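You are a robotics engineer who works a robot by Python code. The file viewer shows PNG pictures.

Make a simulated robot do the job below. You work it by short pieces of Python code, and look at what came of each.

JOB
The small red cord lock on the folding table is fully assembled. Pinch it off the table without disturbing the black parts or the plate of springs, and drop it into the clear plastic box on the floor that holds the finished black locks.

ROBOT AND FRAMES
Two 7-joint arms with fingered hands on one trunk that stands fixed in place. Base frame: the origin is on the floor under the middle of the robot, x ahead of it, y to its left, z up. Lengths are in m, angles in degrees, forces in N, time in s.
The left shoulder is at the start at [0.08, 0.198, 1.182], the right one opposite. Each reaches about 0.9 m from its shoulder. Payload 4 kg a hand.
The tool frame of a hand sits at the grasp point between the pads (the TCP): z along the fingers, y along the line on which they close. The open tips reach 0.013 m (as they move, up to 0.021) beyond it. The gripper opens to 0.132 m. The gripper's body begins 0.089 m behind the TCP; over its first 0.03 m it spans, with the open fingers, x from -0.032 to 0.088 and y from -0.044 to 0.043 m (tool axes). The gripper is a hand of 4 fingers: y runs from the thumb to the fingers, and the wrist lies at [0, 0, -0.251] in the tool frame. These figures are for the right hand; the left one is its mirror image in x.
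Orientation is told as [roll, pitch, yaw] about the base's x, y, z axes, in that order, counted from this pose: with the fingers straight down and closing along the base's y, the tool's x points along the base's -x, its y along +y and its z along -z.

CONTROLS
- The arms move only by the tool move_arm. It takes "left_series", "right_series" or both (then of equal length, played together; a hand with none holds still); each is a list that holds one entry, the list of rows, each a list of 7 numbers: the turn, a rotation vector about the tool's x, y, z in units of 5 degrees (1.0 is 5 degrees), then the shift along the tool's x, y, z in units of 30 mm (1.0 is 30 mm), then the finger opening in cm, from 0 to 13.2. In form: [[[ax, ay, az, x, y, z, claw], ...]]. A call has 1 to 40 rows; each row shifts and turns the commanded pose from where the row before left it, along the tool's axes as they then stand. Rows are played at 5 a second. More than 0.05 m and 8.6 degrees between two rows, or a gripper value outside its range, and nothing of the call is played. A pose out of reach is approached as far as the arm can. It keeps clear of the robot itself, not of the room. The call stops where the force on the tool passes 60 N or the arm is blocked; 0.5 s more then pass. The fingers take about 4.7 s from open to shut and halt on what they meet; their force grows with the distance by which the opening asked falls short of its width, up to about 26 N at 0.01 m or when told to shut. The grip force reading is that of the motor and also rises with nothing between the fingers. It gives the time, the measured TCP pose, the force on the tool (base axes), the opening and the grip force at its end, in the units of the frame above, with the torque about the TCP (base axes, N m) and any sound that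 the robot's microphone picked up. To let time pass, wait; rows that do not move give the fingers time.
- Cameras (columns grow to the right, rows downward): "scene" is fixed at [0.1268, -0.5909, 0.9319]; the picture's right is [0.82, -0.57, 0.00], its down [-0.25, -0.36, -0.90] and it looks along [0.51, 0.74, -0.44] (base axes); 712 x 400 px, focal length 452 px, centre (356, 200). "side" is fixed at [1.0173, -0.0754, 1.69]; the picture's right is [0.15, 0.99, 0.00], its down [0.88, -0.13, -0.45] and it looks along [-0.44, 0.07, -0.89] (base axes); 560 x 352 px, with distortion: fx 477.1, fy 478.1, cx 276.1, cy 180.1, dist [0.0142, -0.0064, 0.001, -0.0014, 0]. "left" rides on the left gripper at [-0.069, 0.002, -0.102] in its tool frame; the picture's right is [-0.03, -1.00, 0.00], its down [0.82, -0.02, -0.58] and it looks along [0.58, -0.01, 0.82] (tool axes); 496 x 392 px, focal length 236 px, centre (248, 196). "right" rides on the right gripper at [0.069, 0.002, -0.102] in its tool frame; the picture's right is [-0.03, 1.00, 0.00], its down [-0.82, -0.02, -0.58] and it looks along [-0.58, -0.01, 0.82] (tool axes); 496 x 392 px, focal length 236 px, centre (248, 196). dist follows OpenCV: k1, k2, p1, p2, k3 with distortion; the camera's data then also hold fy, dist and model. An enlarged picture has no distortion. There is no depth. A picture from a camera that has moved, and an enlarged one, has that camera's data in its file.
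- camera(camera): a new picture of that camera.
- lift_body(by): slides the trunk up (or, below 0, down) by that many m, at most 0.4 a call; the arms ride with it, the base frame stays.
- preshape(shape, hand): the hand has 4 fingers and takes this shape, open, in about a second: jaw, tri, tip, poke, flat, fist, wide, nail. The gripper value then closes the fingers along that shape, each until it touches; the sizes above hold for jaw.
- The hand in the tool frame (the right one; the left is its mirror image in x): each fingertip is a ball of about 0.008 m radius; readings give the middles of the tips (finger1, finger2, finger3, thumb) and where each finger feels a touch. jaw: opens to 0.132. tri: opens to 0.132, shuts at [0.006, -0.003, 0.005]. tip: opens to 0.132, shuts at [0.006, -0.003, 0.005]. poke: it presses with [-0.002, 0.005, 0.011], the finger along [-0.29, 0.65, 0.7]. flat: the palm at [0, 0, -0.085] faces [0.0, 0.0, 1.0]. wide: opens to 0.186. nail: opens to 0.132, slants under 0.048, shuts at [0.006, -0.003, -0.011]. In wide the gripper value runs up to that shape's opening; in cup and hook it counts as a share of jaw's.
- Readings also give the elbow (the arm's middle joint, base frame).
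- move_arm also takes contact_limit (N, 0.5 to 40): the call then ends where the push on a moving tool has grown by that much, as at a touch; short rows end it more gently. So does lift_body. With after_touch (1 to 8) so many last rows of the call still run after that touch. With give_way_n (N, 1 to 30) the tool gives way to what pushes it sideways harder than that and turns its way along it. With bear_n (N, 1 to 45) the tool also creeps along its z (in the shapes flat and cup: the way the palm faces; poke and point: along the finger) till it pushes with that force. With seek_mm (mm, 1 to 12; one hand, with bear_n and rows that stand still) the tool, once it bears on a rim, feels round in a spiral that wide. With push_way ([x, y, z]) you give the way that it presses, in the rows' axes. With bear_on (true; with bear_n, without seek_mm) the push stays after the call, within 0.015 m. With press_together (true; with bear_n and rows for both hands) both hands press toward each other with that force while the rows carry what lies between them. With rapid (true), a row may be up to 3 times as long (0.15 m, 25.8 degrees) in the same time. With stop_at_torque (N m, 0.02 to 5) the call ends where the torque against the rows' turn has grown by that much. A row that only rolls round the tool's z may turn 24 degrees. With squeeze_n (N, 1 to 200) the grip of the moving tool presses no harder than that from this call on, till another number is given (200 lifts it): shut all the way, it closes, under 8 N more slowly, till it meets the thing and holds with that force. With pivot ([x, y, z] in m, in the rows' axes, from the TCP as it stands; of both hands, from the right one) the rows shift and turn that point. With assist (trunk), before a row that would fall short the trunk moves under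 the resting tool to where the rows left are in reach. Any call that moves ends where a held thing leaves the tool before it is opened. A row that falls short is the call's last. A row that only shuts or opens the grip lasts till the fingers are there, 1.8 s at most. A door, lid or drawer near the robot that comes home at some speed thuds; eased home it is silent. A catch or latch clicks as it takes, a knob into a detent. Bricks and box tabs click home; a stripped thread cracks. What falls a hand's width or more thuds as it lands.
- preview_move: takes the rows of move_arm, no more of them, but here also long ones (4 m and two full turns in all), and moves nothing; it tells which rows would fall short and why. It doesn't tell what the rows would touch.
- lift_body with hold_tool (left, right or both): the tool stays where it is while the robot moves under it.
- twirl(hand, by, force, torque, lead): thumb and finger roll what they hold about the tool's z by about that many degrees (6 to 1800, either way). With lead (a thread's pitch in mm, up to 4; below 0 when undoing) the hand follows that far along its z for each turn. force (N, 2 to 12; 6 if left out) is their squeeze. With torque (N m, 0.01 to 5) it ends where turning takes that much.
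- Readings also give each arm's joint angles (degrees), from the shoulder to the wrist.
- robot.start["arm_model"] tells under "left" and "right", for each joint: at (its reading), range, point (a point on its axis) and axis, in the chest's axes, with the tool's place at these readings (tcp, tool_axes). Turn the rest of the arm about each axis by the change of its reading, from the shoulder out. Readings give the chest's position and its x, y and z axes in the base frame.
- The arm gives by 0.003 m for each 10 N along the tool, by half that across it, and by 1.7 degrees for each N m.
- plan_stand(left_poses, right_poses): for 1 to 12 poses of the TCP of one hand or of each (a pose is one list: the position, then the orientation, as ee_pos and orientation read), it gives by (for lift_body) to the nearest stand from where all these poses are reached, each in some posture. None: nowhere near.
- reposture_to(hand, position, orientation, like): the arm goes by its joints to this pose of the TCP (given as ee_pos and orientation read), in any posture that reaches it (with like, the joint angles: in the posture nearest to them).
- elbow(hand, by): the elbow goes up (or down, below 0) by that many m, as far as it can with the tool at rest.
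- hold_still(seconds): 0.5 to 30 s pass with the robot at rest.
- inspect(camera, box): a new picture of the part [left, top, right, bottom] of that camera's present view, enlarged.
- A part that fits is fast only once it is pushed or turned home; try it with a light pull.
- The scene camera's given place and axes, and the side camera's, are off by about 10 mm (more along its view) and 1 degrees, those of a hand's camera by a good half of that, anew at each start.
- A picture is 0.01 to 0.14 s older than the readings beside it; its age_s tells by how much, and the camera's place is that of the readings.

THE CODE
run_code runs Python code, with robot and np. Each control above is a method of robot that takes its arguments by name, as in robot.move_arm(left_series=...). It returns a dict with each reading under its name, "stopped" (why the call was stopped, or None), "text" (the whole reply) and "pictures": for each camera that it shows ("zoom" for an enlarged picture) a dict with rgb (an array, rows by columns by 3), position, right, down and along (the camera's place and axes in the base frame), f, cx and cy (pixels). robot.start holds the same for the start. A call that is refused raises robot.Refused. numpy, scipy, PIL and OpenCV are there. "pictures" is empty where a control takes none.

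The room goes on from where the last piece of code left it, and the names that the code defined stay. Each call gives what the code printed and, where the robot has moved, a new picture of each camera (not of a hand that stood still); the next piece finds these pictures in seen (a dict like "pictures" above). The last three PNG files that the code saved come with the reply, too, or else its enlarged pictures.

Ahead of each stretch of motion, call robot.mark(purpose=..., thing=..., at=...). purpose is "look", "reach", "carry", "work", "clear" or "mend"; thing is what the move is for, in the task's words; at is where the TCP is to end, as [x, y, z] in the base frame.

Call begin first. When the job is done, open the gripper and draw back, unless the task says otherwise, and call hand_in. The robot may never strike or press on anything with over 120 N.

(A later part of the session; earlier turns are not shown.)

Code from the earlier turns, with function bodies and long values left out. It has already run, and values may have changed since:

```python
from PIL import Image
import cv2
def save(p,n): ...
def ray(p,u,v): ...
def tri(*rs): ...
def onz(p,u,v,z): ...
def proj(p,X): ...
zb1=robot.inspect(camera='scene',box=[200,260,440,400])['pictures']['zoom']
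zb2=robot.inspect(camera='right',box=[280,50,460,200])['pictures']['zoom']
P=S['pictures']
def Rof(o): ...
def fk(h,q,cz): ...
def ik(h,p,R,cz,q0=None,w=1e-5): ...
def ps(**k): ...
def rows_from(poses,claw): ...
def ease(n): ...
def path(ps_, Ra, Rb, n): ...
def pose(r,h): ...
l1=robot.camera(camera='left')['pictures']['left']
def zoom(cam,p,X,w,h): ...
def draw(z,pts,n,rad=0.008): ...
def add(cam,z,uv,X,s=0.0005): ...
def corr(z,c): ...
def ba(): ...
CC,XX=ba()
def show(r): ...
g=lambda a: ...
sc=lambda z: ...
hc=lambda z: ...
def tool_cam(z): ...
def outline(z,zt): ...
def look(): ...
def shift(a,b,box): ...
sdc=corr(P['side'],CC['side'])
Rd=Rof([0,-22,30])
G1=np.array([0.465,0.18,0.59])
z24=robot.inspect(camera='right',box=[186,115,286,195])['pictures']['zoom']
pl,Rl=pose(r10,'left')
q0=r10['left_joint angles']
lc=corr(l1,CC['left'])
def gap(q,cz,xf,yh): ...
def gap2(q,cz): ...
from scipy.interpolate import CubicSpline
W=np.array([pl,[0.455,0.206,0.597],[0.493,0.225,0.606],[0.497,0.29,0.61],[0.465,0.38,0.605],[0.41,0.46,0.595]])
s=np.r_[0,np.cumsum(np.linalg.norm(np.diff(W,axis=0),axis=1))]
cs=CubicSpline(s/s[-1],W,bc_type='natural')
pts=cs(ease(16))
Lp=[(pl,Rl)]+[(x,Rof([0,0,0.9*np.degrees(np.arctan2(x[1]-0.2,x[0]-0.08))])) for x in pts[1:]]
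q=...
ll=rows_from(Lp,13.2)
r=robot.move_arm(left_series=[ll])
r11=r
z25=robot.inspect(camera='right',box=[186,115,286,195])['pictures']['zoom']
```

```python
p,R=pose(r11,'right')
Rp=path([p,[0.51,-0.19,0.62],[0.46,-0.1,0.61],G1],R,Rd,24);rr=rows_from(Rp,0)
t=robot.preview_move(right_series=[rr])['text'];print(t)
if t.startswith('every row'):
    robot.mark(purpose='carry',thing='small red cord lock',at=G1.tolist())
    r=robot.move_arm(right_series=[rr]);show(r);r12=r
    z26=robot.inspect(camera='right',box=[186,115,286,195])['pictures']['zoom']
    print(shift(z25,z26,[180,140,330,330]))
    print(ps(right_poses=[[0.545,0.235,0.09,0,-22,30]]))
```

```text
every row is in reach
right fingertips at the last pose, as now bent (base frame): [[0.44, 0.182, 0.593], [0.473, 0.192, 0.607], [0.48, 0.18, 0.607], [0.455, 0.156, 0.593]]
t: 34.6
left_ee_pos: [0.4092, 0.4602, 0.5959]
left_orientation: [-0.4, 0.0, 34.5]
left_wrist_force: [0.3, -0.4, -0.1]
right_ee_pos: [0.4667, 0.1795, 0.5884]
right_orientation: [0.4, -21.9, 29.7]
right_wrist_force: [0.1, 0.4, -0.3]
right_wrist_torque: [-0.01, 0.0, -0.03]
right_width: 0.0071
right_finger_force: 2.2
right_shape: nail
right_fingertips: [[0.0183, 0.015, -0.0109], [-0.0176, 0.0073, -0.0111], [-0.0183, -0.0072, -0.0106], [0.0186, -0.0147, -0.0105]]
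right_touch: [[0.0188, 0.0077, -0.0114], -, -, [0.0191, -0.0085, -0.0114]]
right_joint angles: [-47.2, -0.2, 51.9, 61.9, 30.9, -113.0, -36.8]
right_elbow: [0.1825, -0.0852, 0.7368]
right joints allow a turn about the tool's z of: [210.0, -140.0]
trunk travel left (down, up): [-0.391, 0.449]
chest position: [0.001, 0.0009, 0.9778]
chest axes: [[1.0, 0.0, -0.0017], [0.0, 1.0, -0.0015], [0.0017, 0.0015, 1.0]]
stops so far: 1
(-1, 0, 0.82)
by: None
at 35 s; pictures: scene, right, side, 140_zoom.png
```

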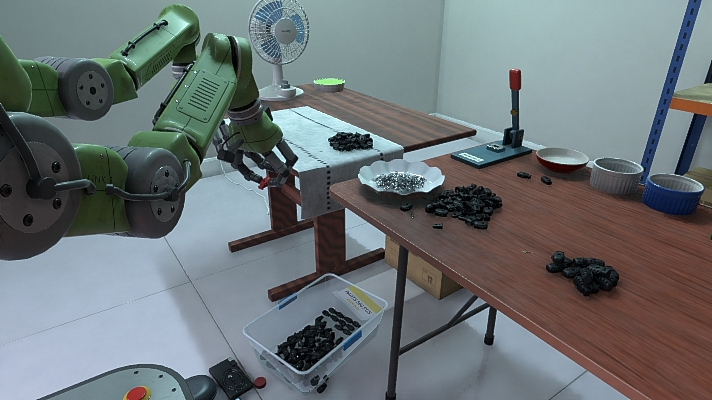

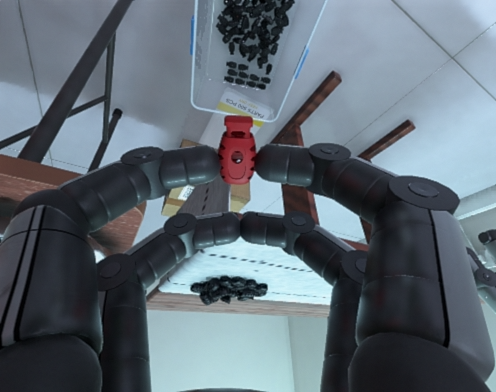

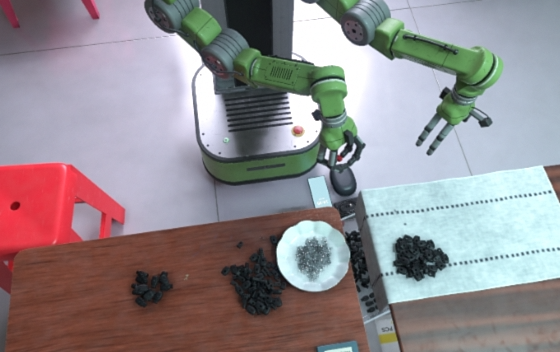

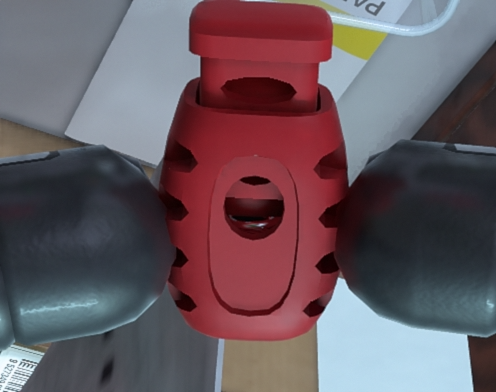

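```python
camx=onz(sdc,487,127,0.69);fx=onz(sdc,345,170,0.6);print('left camera',camx,'right fingers',fx,onz(sdc,362,152,0.64))
p,R=pose(r12,'right')
G2=np.array([0.548,0.235,0.09])
t=robot.preview_move(right_series=[rows_from(path([p,G2+[0,0,0.36]],R,Rd,8),0)])['text'];print(t)
if t.startswith('every row') and camx[0]<0.52 and fx[0]<0.52:
    robot.mark(purpose='carry',thing='small red cord lock',at=[p[0],p[1],p[2]-0.36])
    r=robot.lift_body(by=-0.36);show(r);r13=r
    c6=robot.camera(camera='right')['pictures']['right']
    zb4=robot.inspect(camera='scene',box=[190,240,440,400])['pictures']['zoom']
```

```text
left camera [0.4687 0.5222 0.69  ] right fingers [0.489  0.1767 0.6   ] [0.4653 0.2198 0.64  ]
every row is in reach
right fingertips at the last pose, as now bent (base frame): [[0.522, 0.237, 0.455], [0.555, 0.247, 0.469], [0.562, 0.235, 0.469], [0.537, 0.211, 0.455]]
t: 39.5
left_ee_pos: [0.4085, 0.4607, 0.2361]
left_orientation: [-0.4, 0.0, 34.5]
left_wrist_force: [0.0, -0.2, 0.1]
right_ee_pos: [0.4658, 0.1793, 0.2299]
right_orientation: [-0.1, -22.1, 29.9]
right_wrist_force: [-0.4, 0.0, -0.3]
right_wrist_torque: [0.0, -0.02, -0.04]
right_width: 0.0071
right_finger_force: 2.0
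right_shape: nail
right_fingertips: [[0.0183, 0.015, -0.0109], [-0.0176, 0.0073, -0.0111], [-0.0183, -0.0072, -0.0106], [0.0186, -0.0147, -0.0105]]
right_touch: [[0.0184, 0.0075, -0.0107], -, -, [0.019, -0.0075, -0.0112]]
right_joint angles: [-47.4, 1.6, 46.7, 65.9, 30.7, -113.7, -36.6]
right_elbow: [0.1836, -0.0853, 0.3709]
trunk travel left (down, up): [-0.031, 0.809]
chest position: [0.0007, 0.0016, 0.6243]
chest axes: [[1.0, 0.0, -0.0017], [0.0, 1.0, -0.0015], [0.0017, 0.0015, 1.0]]
stops so far: 1
at 39 s; pictures: scene, right, left, side, 146_zoom.png
```

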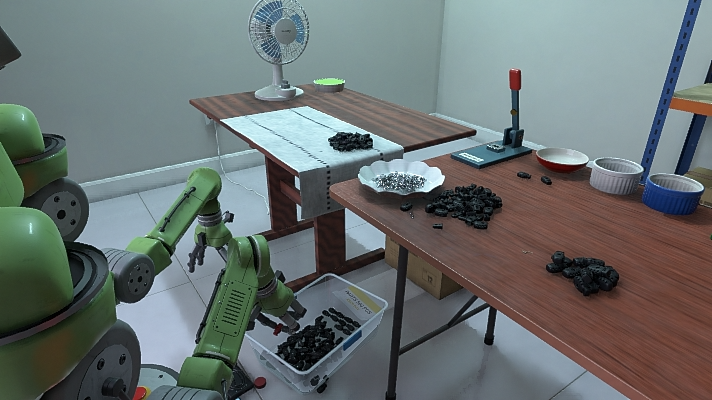

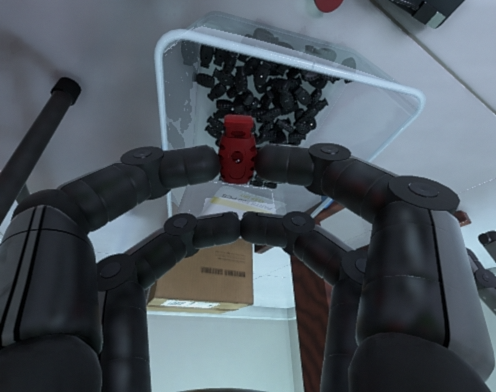

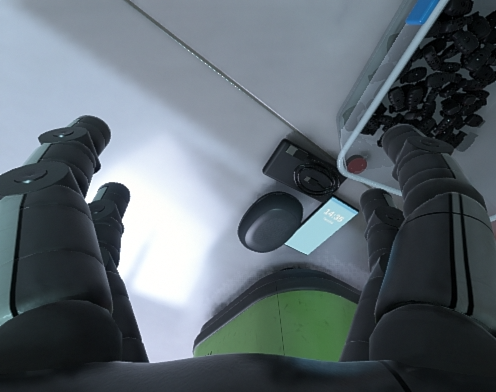

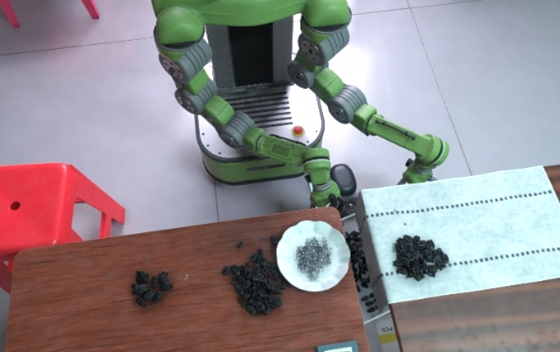

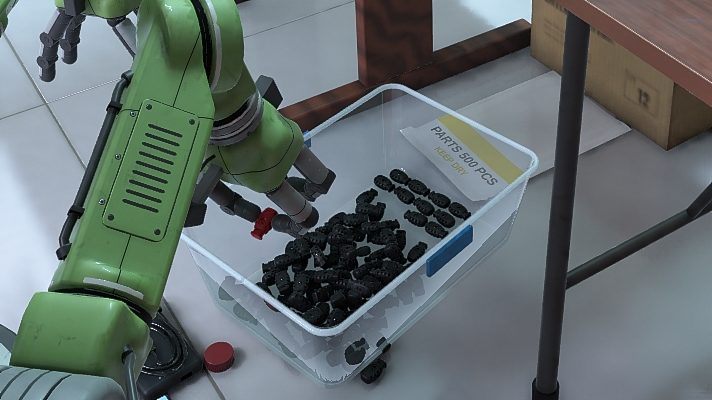

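```python
Bn=tri(ray(hc(c6),164,39),ray(sc(zb1),308,323),ray(hc(zb2),127,104));An=tri(ray(hc(c6),421,98),ray(sc(zb1),138,203),ray(hc(zb2),320,53));print(An,Bn)
e=[onz(hc(c6),*uv,0.11) for uv in [(190,36),(400,88),(158,60),(164,140)]];print(np.array(e))
p,R=pose(r13,'right')
G2=np.array([0.552,0.24,0.097])
Rp=path([p,[0.54,0.232,0.19],G2],R,R,12)
n=np.cross(e[1]-e[0],[0,0,1]);n/=np.linalg.norm(n)
for pp_,RR in Rp[4:]:
    c=pp_+RR@[0.088,0,-0.085];lk=pp_+RR@[0.02,0,-0.008]
    print(pp_,'camera corner in/above rim',round((c-e[0])@n,3),round(c[2]-0.112,3),'lock in',round((lk-e[0])@n,3),round(lk[2],3))
rr=rows_from(Rp,0);print(robot.preview_move(right_series=[rr])['text'])
```

```text
(array([0.4205, 0.3535, 0.0963]), [np.float64(0.0007181925740515647), np.float64(0.0006939858102739993), np.float64(0.001282342373327059)]) (array([0.4743, 0.1215, 0.1164]), [np.float64(0.0037904668501961914), np.float64(0.0018363014351568156), np.float64(0.004171970521848077)])
[[0.4707 0.1383 0.11  ]
 [0.4216 0.3122 0.11  ]
 [0.4993 0.1217 0.11  ]
 [0.5835 0.1452 0.11  ]]
[0.5001 0.2036 0.2056] camera corner in/above rim -0.064 0.139 lock in 0.025 0.206
[0.5128 0.2126 0.1924] camera corner in/above rim -0.049 0.126 lock in 0.04 0.192
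[0.5245 0.2208 0.1767] camera corner in/above rim -0.036 0.11 lock in 0.053 0.177
[0.5342 0.2277 0.1595] camera corner in/above rim -0.025 0.093 lock in 0.064 0.159
[0.5416 0.2328 0.1417] camera corner in/above rim -0.016 0.075 lock in 0.073 0.142
[0.5467 0.2364 0.1248] camera corner in/above rim -0.01 0.058 lock in 0.079 0.125
[0.5499 0.2386 0.1105] camera corner in/above rim -0.007 0.044 lock in 0.083 0.11
[0.5515 0.2397 0.1006] camera corner in/above rim -0.005 0.034 lock in 0.084 0.101
[0.552 0.24  0.097] camera corner in/above rim -0.004 0.031 lock in 0.085 0.097
every row is in reach
right fingertips at the last pose, as now bent (base frame): [[0.527, 0.243, 0.1], [0.559, 0.253, 0.114], [0.566, 0.241, 0.114], [0.542, 0.217, 0.1]]
at 39 s; pictures: scene, side
```

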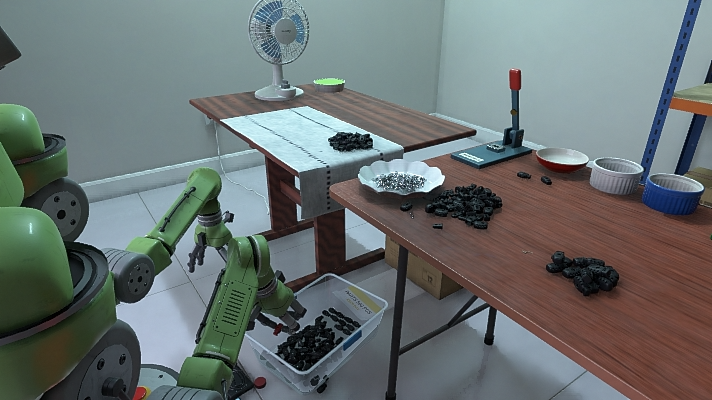

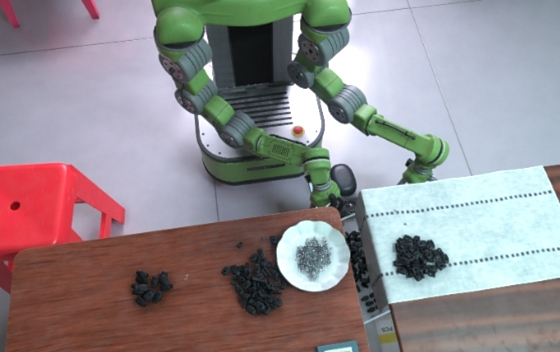

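```python
robot.mark(purpose='carry',thing='small red cord lock',at=G2.tolist())
r=robot.move_arm(right_series=[rr]);show(r);r14=r
zb5=robot.inspect(camera='scene',box=[190,240,440,400])['pictures']['zoom']
```

```text
t: 42.3
left_ee_pos: [0.4102, 0.4595, 0.2365]
left_orientation: [-0.4, 0.0, 34.5]
left_wrist_force: [-0.6, 1.0, -0.4]
right_ee_pos: [0.5506, 0.2386, 0.0966]
right_orientation: [-0.1, -22.1, 29.9]
right_wrist_force: [-0.8, 0.3, -0.6]
right_wrist_torque: [0.02, -0.03, -0.02]
right_width: 0.0071
right_finger_force: 2.2
right_shape: nail
right_fingertips: [[0.0183, 0.015, -0.0109], [-0.0176, 0.0073, -0.0111], [-0.0183, -0.0072, -0.0106], [0.0186, -0.0147, -0.0105]]
right_touch: [[0.0196, 0.0083, -0.0112], -, -, [0.0185, -0.0081, -0.0106]]
right_joint angles: [-45.2, 37.4, 11.9, 32.6, 13.0, -71.3, -52.7]
right_elbow: [0.2585, -0.0179, 0.4083]
right joints allow a turn about the tool's z of: [220.0, -120.0]
trunk travel left (down, up): [-0.031, 0.809]
chest position: [0.0009, 0.0018, 0.6243]
chest axes: [[1.0, 0.0, -0.0021], [0.0, 1.0, -0.0018], [0.0021, 0.0018, 1.0]]
stops so far: 1
at 42 s; pictures: scene, right, side, 151_zoom.png
```

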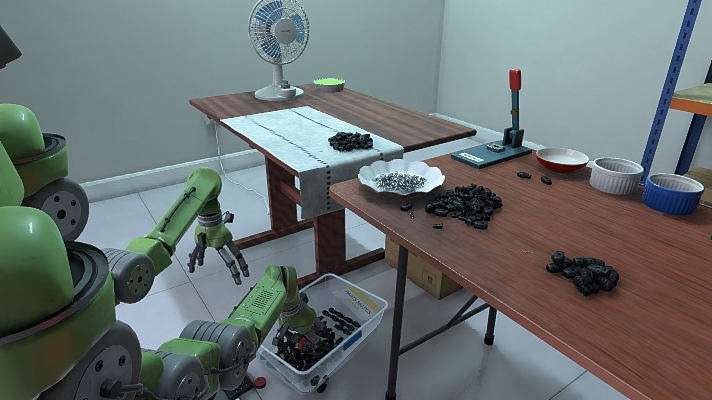

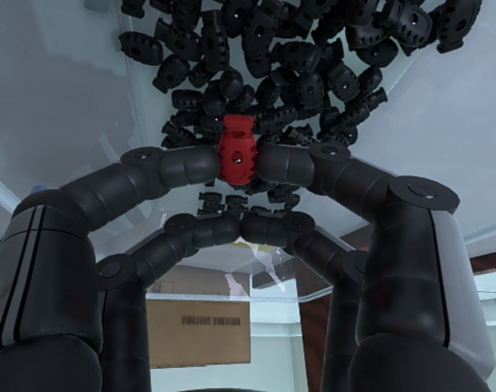

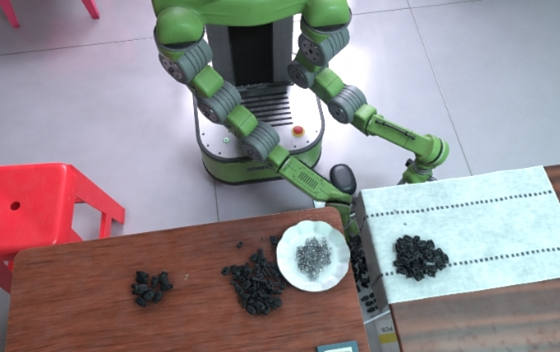

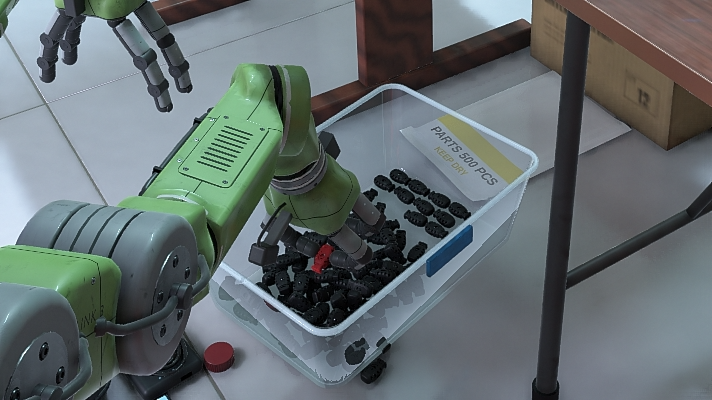

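```python
robot.mark(purpose='clear',thing='small red cord lock',at=[0.551,0.239,0.097])
r=robot.move_arm(right_series=[[[0,0,0,0,0,0,3.5]]]);show(r);r15=r
zb6=robot.inspect(camera='scene',box=[230,290,400,400])['pictures']['zoom']
```

```text
t: 44.3
left_ee_pos: [0.4102, 0.4594, 0.2364]
left_orientation: [-0.4, 0.0, 34.5]
left_wrist_force: [-0.2, -0.2, -0.5]
right_ee_pos: [0.551, 0.2391, 0.0966]
right_orientation: [-0.1, -22.1, 29.9]
right_wrist_force: [0.3, 0.0, 0.3]
right_mean force: [0.02, -0.15, 0.06]
right_wrist_torque: [0.0, 0.01, 0.03]
right_width: 0.0333
right_finger_force: 0.0
right_shape: nail
right_fingertips: [[0.018, 0.0262, -0.0109], [-0.0185, 0.026, -0.0108], [-0.0186, -0.0251, -0.0109], [0.0174, -0.0265, -0.0093]]
right_joint angles: [-45.2, 37.7, 11.7, 32.4, 12.9, -71.2, -52.7]
right_elbow: [0.2596, -0.0172, 0.4112]
right joints allow a turn about the tool's z of: [220.0, -120.0]
trunk travel left (down, up): [-0.031, 0.809]
chest position: [0.0009, 0.0018, 0.6243]
chest axes: [[1.0, 0.0, -0.0021], [0.0, 1.0, -0.0018], [0.0021, 0.0018, 1.0]]
stops so far: 1
at 44 s; pictures: scene, right, side, 154_zoom.png
```

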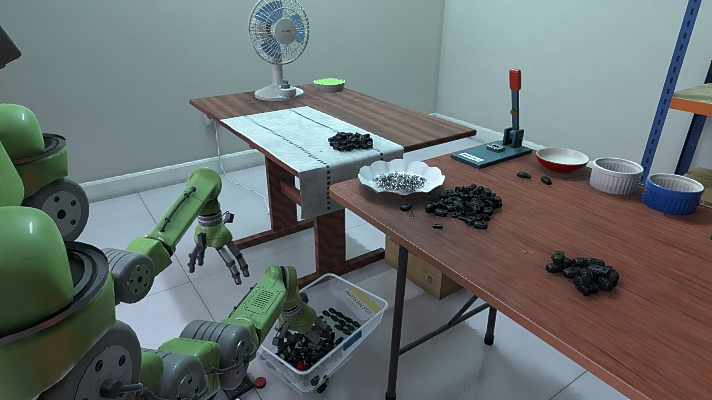

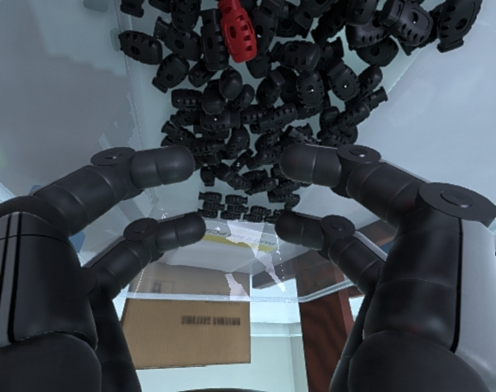

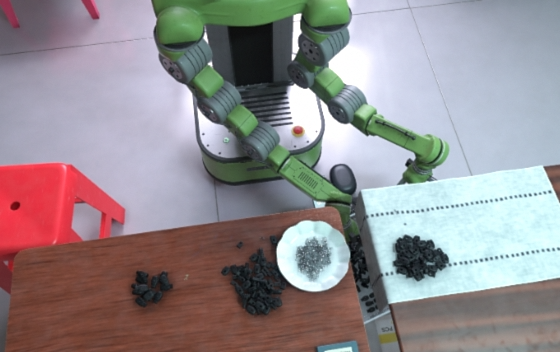

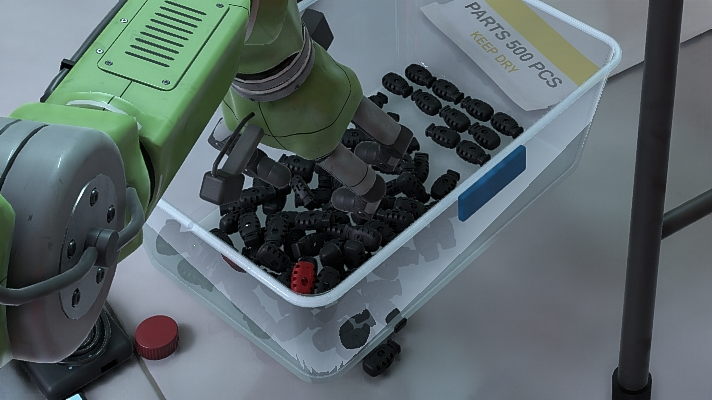

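```python
p,R=pose(r15,'right');G3=np.array([0.45,0.165,0.26])
rr=rows_from(path([p,[0.54,0.232,0.2],G3],R,R,12),[3.5]*3+list(np.linspace(4,8,9)))
t=robot.preview_move(right_series=[rr])['text'];print(t.split('\n')[0])
if t.startswith('every row'):
    robot.mark(purpose='clear',thing='clear plastic box',at=G3.tolist())
    r=robot.move_arm(right_series=[rr]);show(r)
e1=robot.camera(camera='scene')['pictures']['scene'];e2=robot.camera(camera='side')['pictures']['side']
up=lambda a:cv2.resize(a,None,fx=2.5,fy=2.5,interpolation=cv2.INTER_CUBIC)
Image.fromarray(np.vstack([up(P['scene']['rgb'][120:310,310:640]),up(e1['rgb'][120:310,310:640])])).save('a.png')
Image.fromarray(np.vstack([up(P['side']['rgb'][190:335,110:470]),up(e2['rgb'][190:335,110:470])])).save('b.png')
zb7=robot.inspect(camera='scene',box=[200,260,440,400])['pictures']['zoom']
Image.fromarray(np.vstack([zb1['rgb'],zb7['rgb']])).save('c.png')
```

```text
every row is in reach
t: 47.1
left_ee_pos: [0.4102, 0.4594, 0.2365]
left_orientation: [-0.4, 0.0, 34.5]
left_wrist_force: [1.5, -1.0, -0.6]
right_ee_pos: [0.4524, 0.1653, 0.2615]
right_orientation: [0.0, -22.2, 29.9]
right_wrist_force: [0.6, 0.7, -0.3]
right_wrist_torque: [0.0, -0.03, -0.03]
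right_width: 0.0784
right_finger_force: 0.1
right_shape: nail
right_fingertips: [[0.0187, 0.0485, 0.0047], [-0.0183, 0.0482, 0.0047], [-0.0184, -0.0482, 0.0058], [0.0177, -0.048, 0.0046]]
right_joint angles: [-47.7, -3.8, 55.1, 67.2, 34.0, -119.9, -33.4]
right_elbow: [0.1744, -0.0938, 0.383]
right joints allow a turn about the tool's z of: [210.0, -140.0]
trunk travel left (down, up): [-0.031, 0.809]
chest position: [0.0006, 0.0016, 0.6243]
chest axes: [[1.0, 0.0, -0.0016], [0.0, 1.0, -0.0014], [0.0016, 0.0014, 1.0]]
stops so far: 1
at 47 s; pictures: scene, right, side, a.png, b.png, c.png
```

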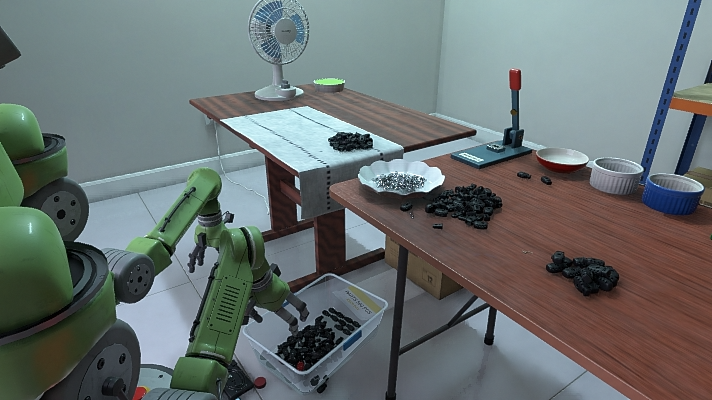

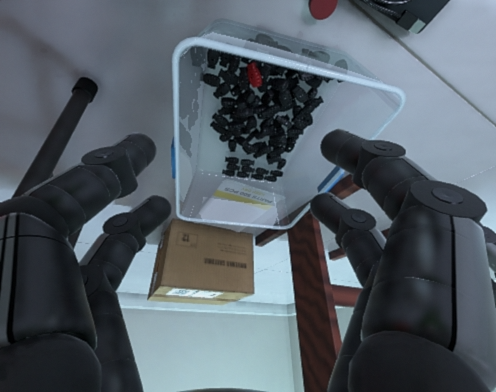

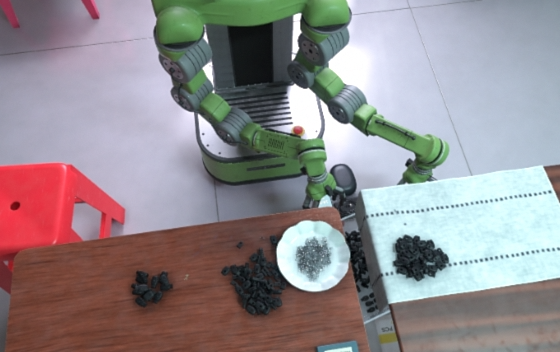

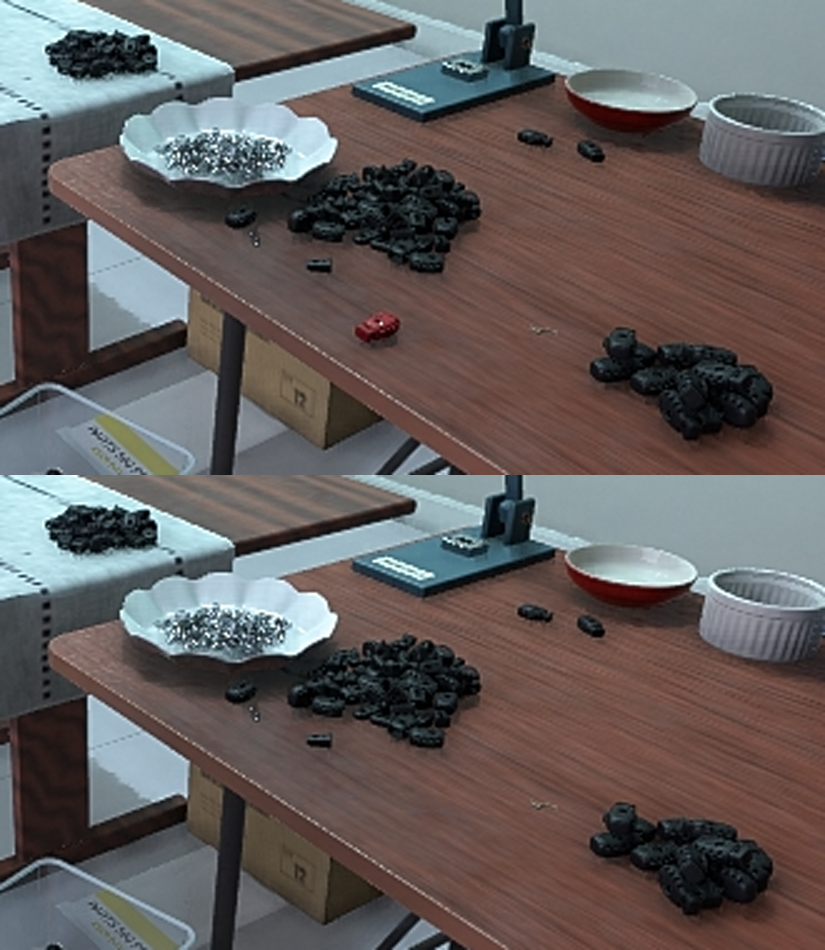

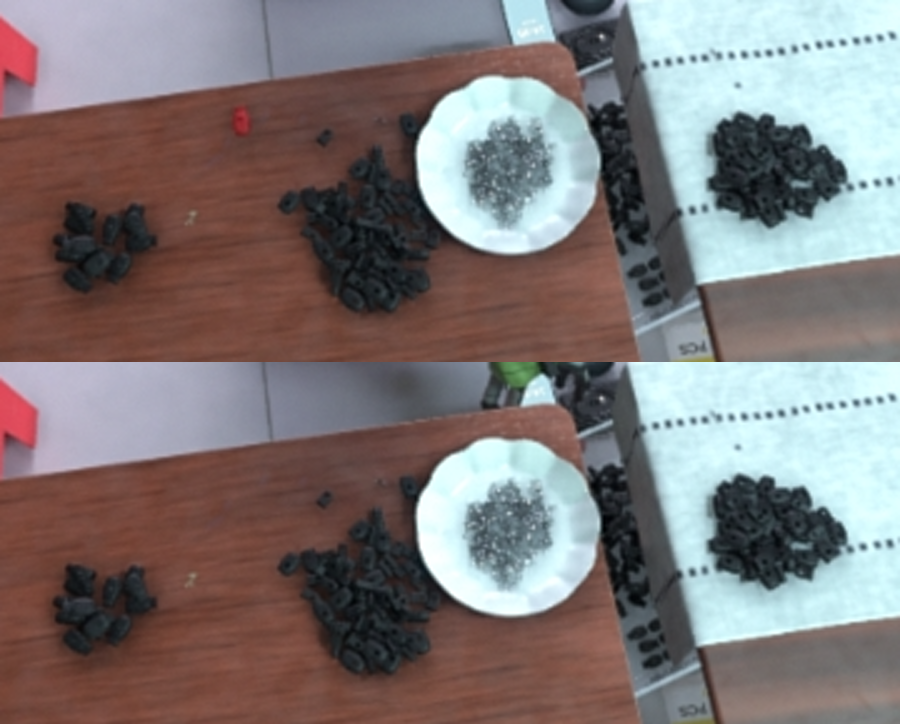

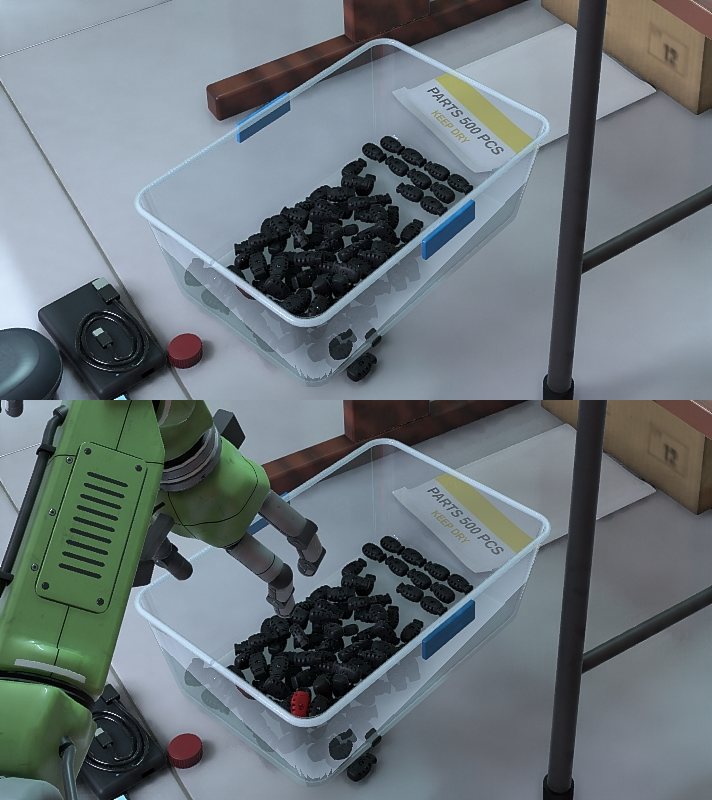

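Request:
hand_in()

```text
Handed in.
```

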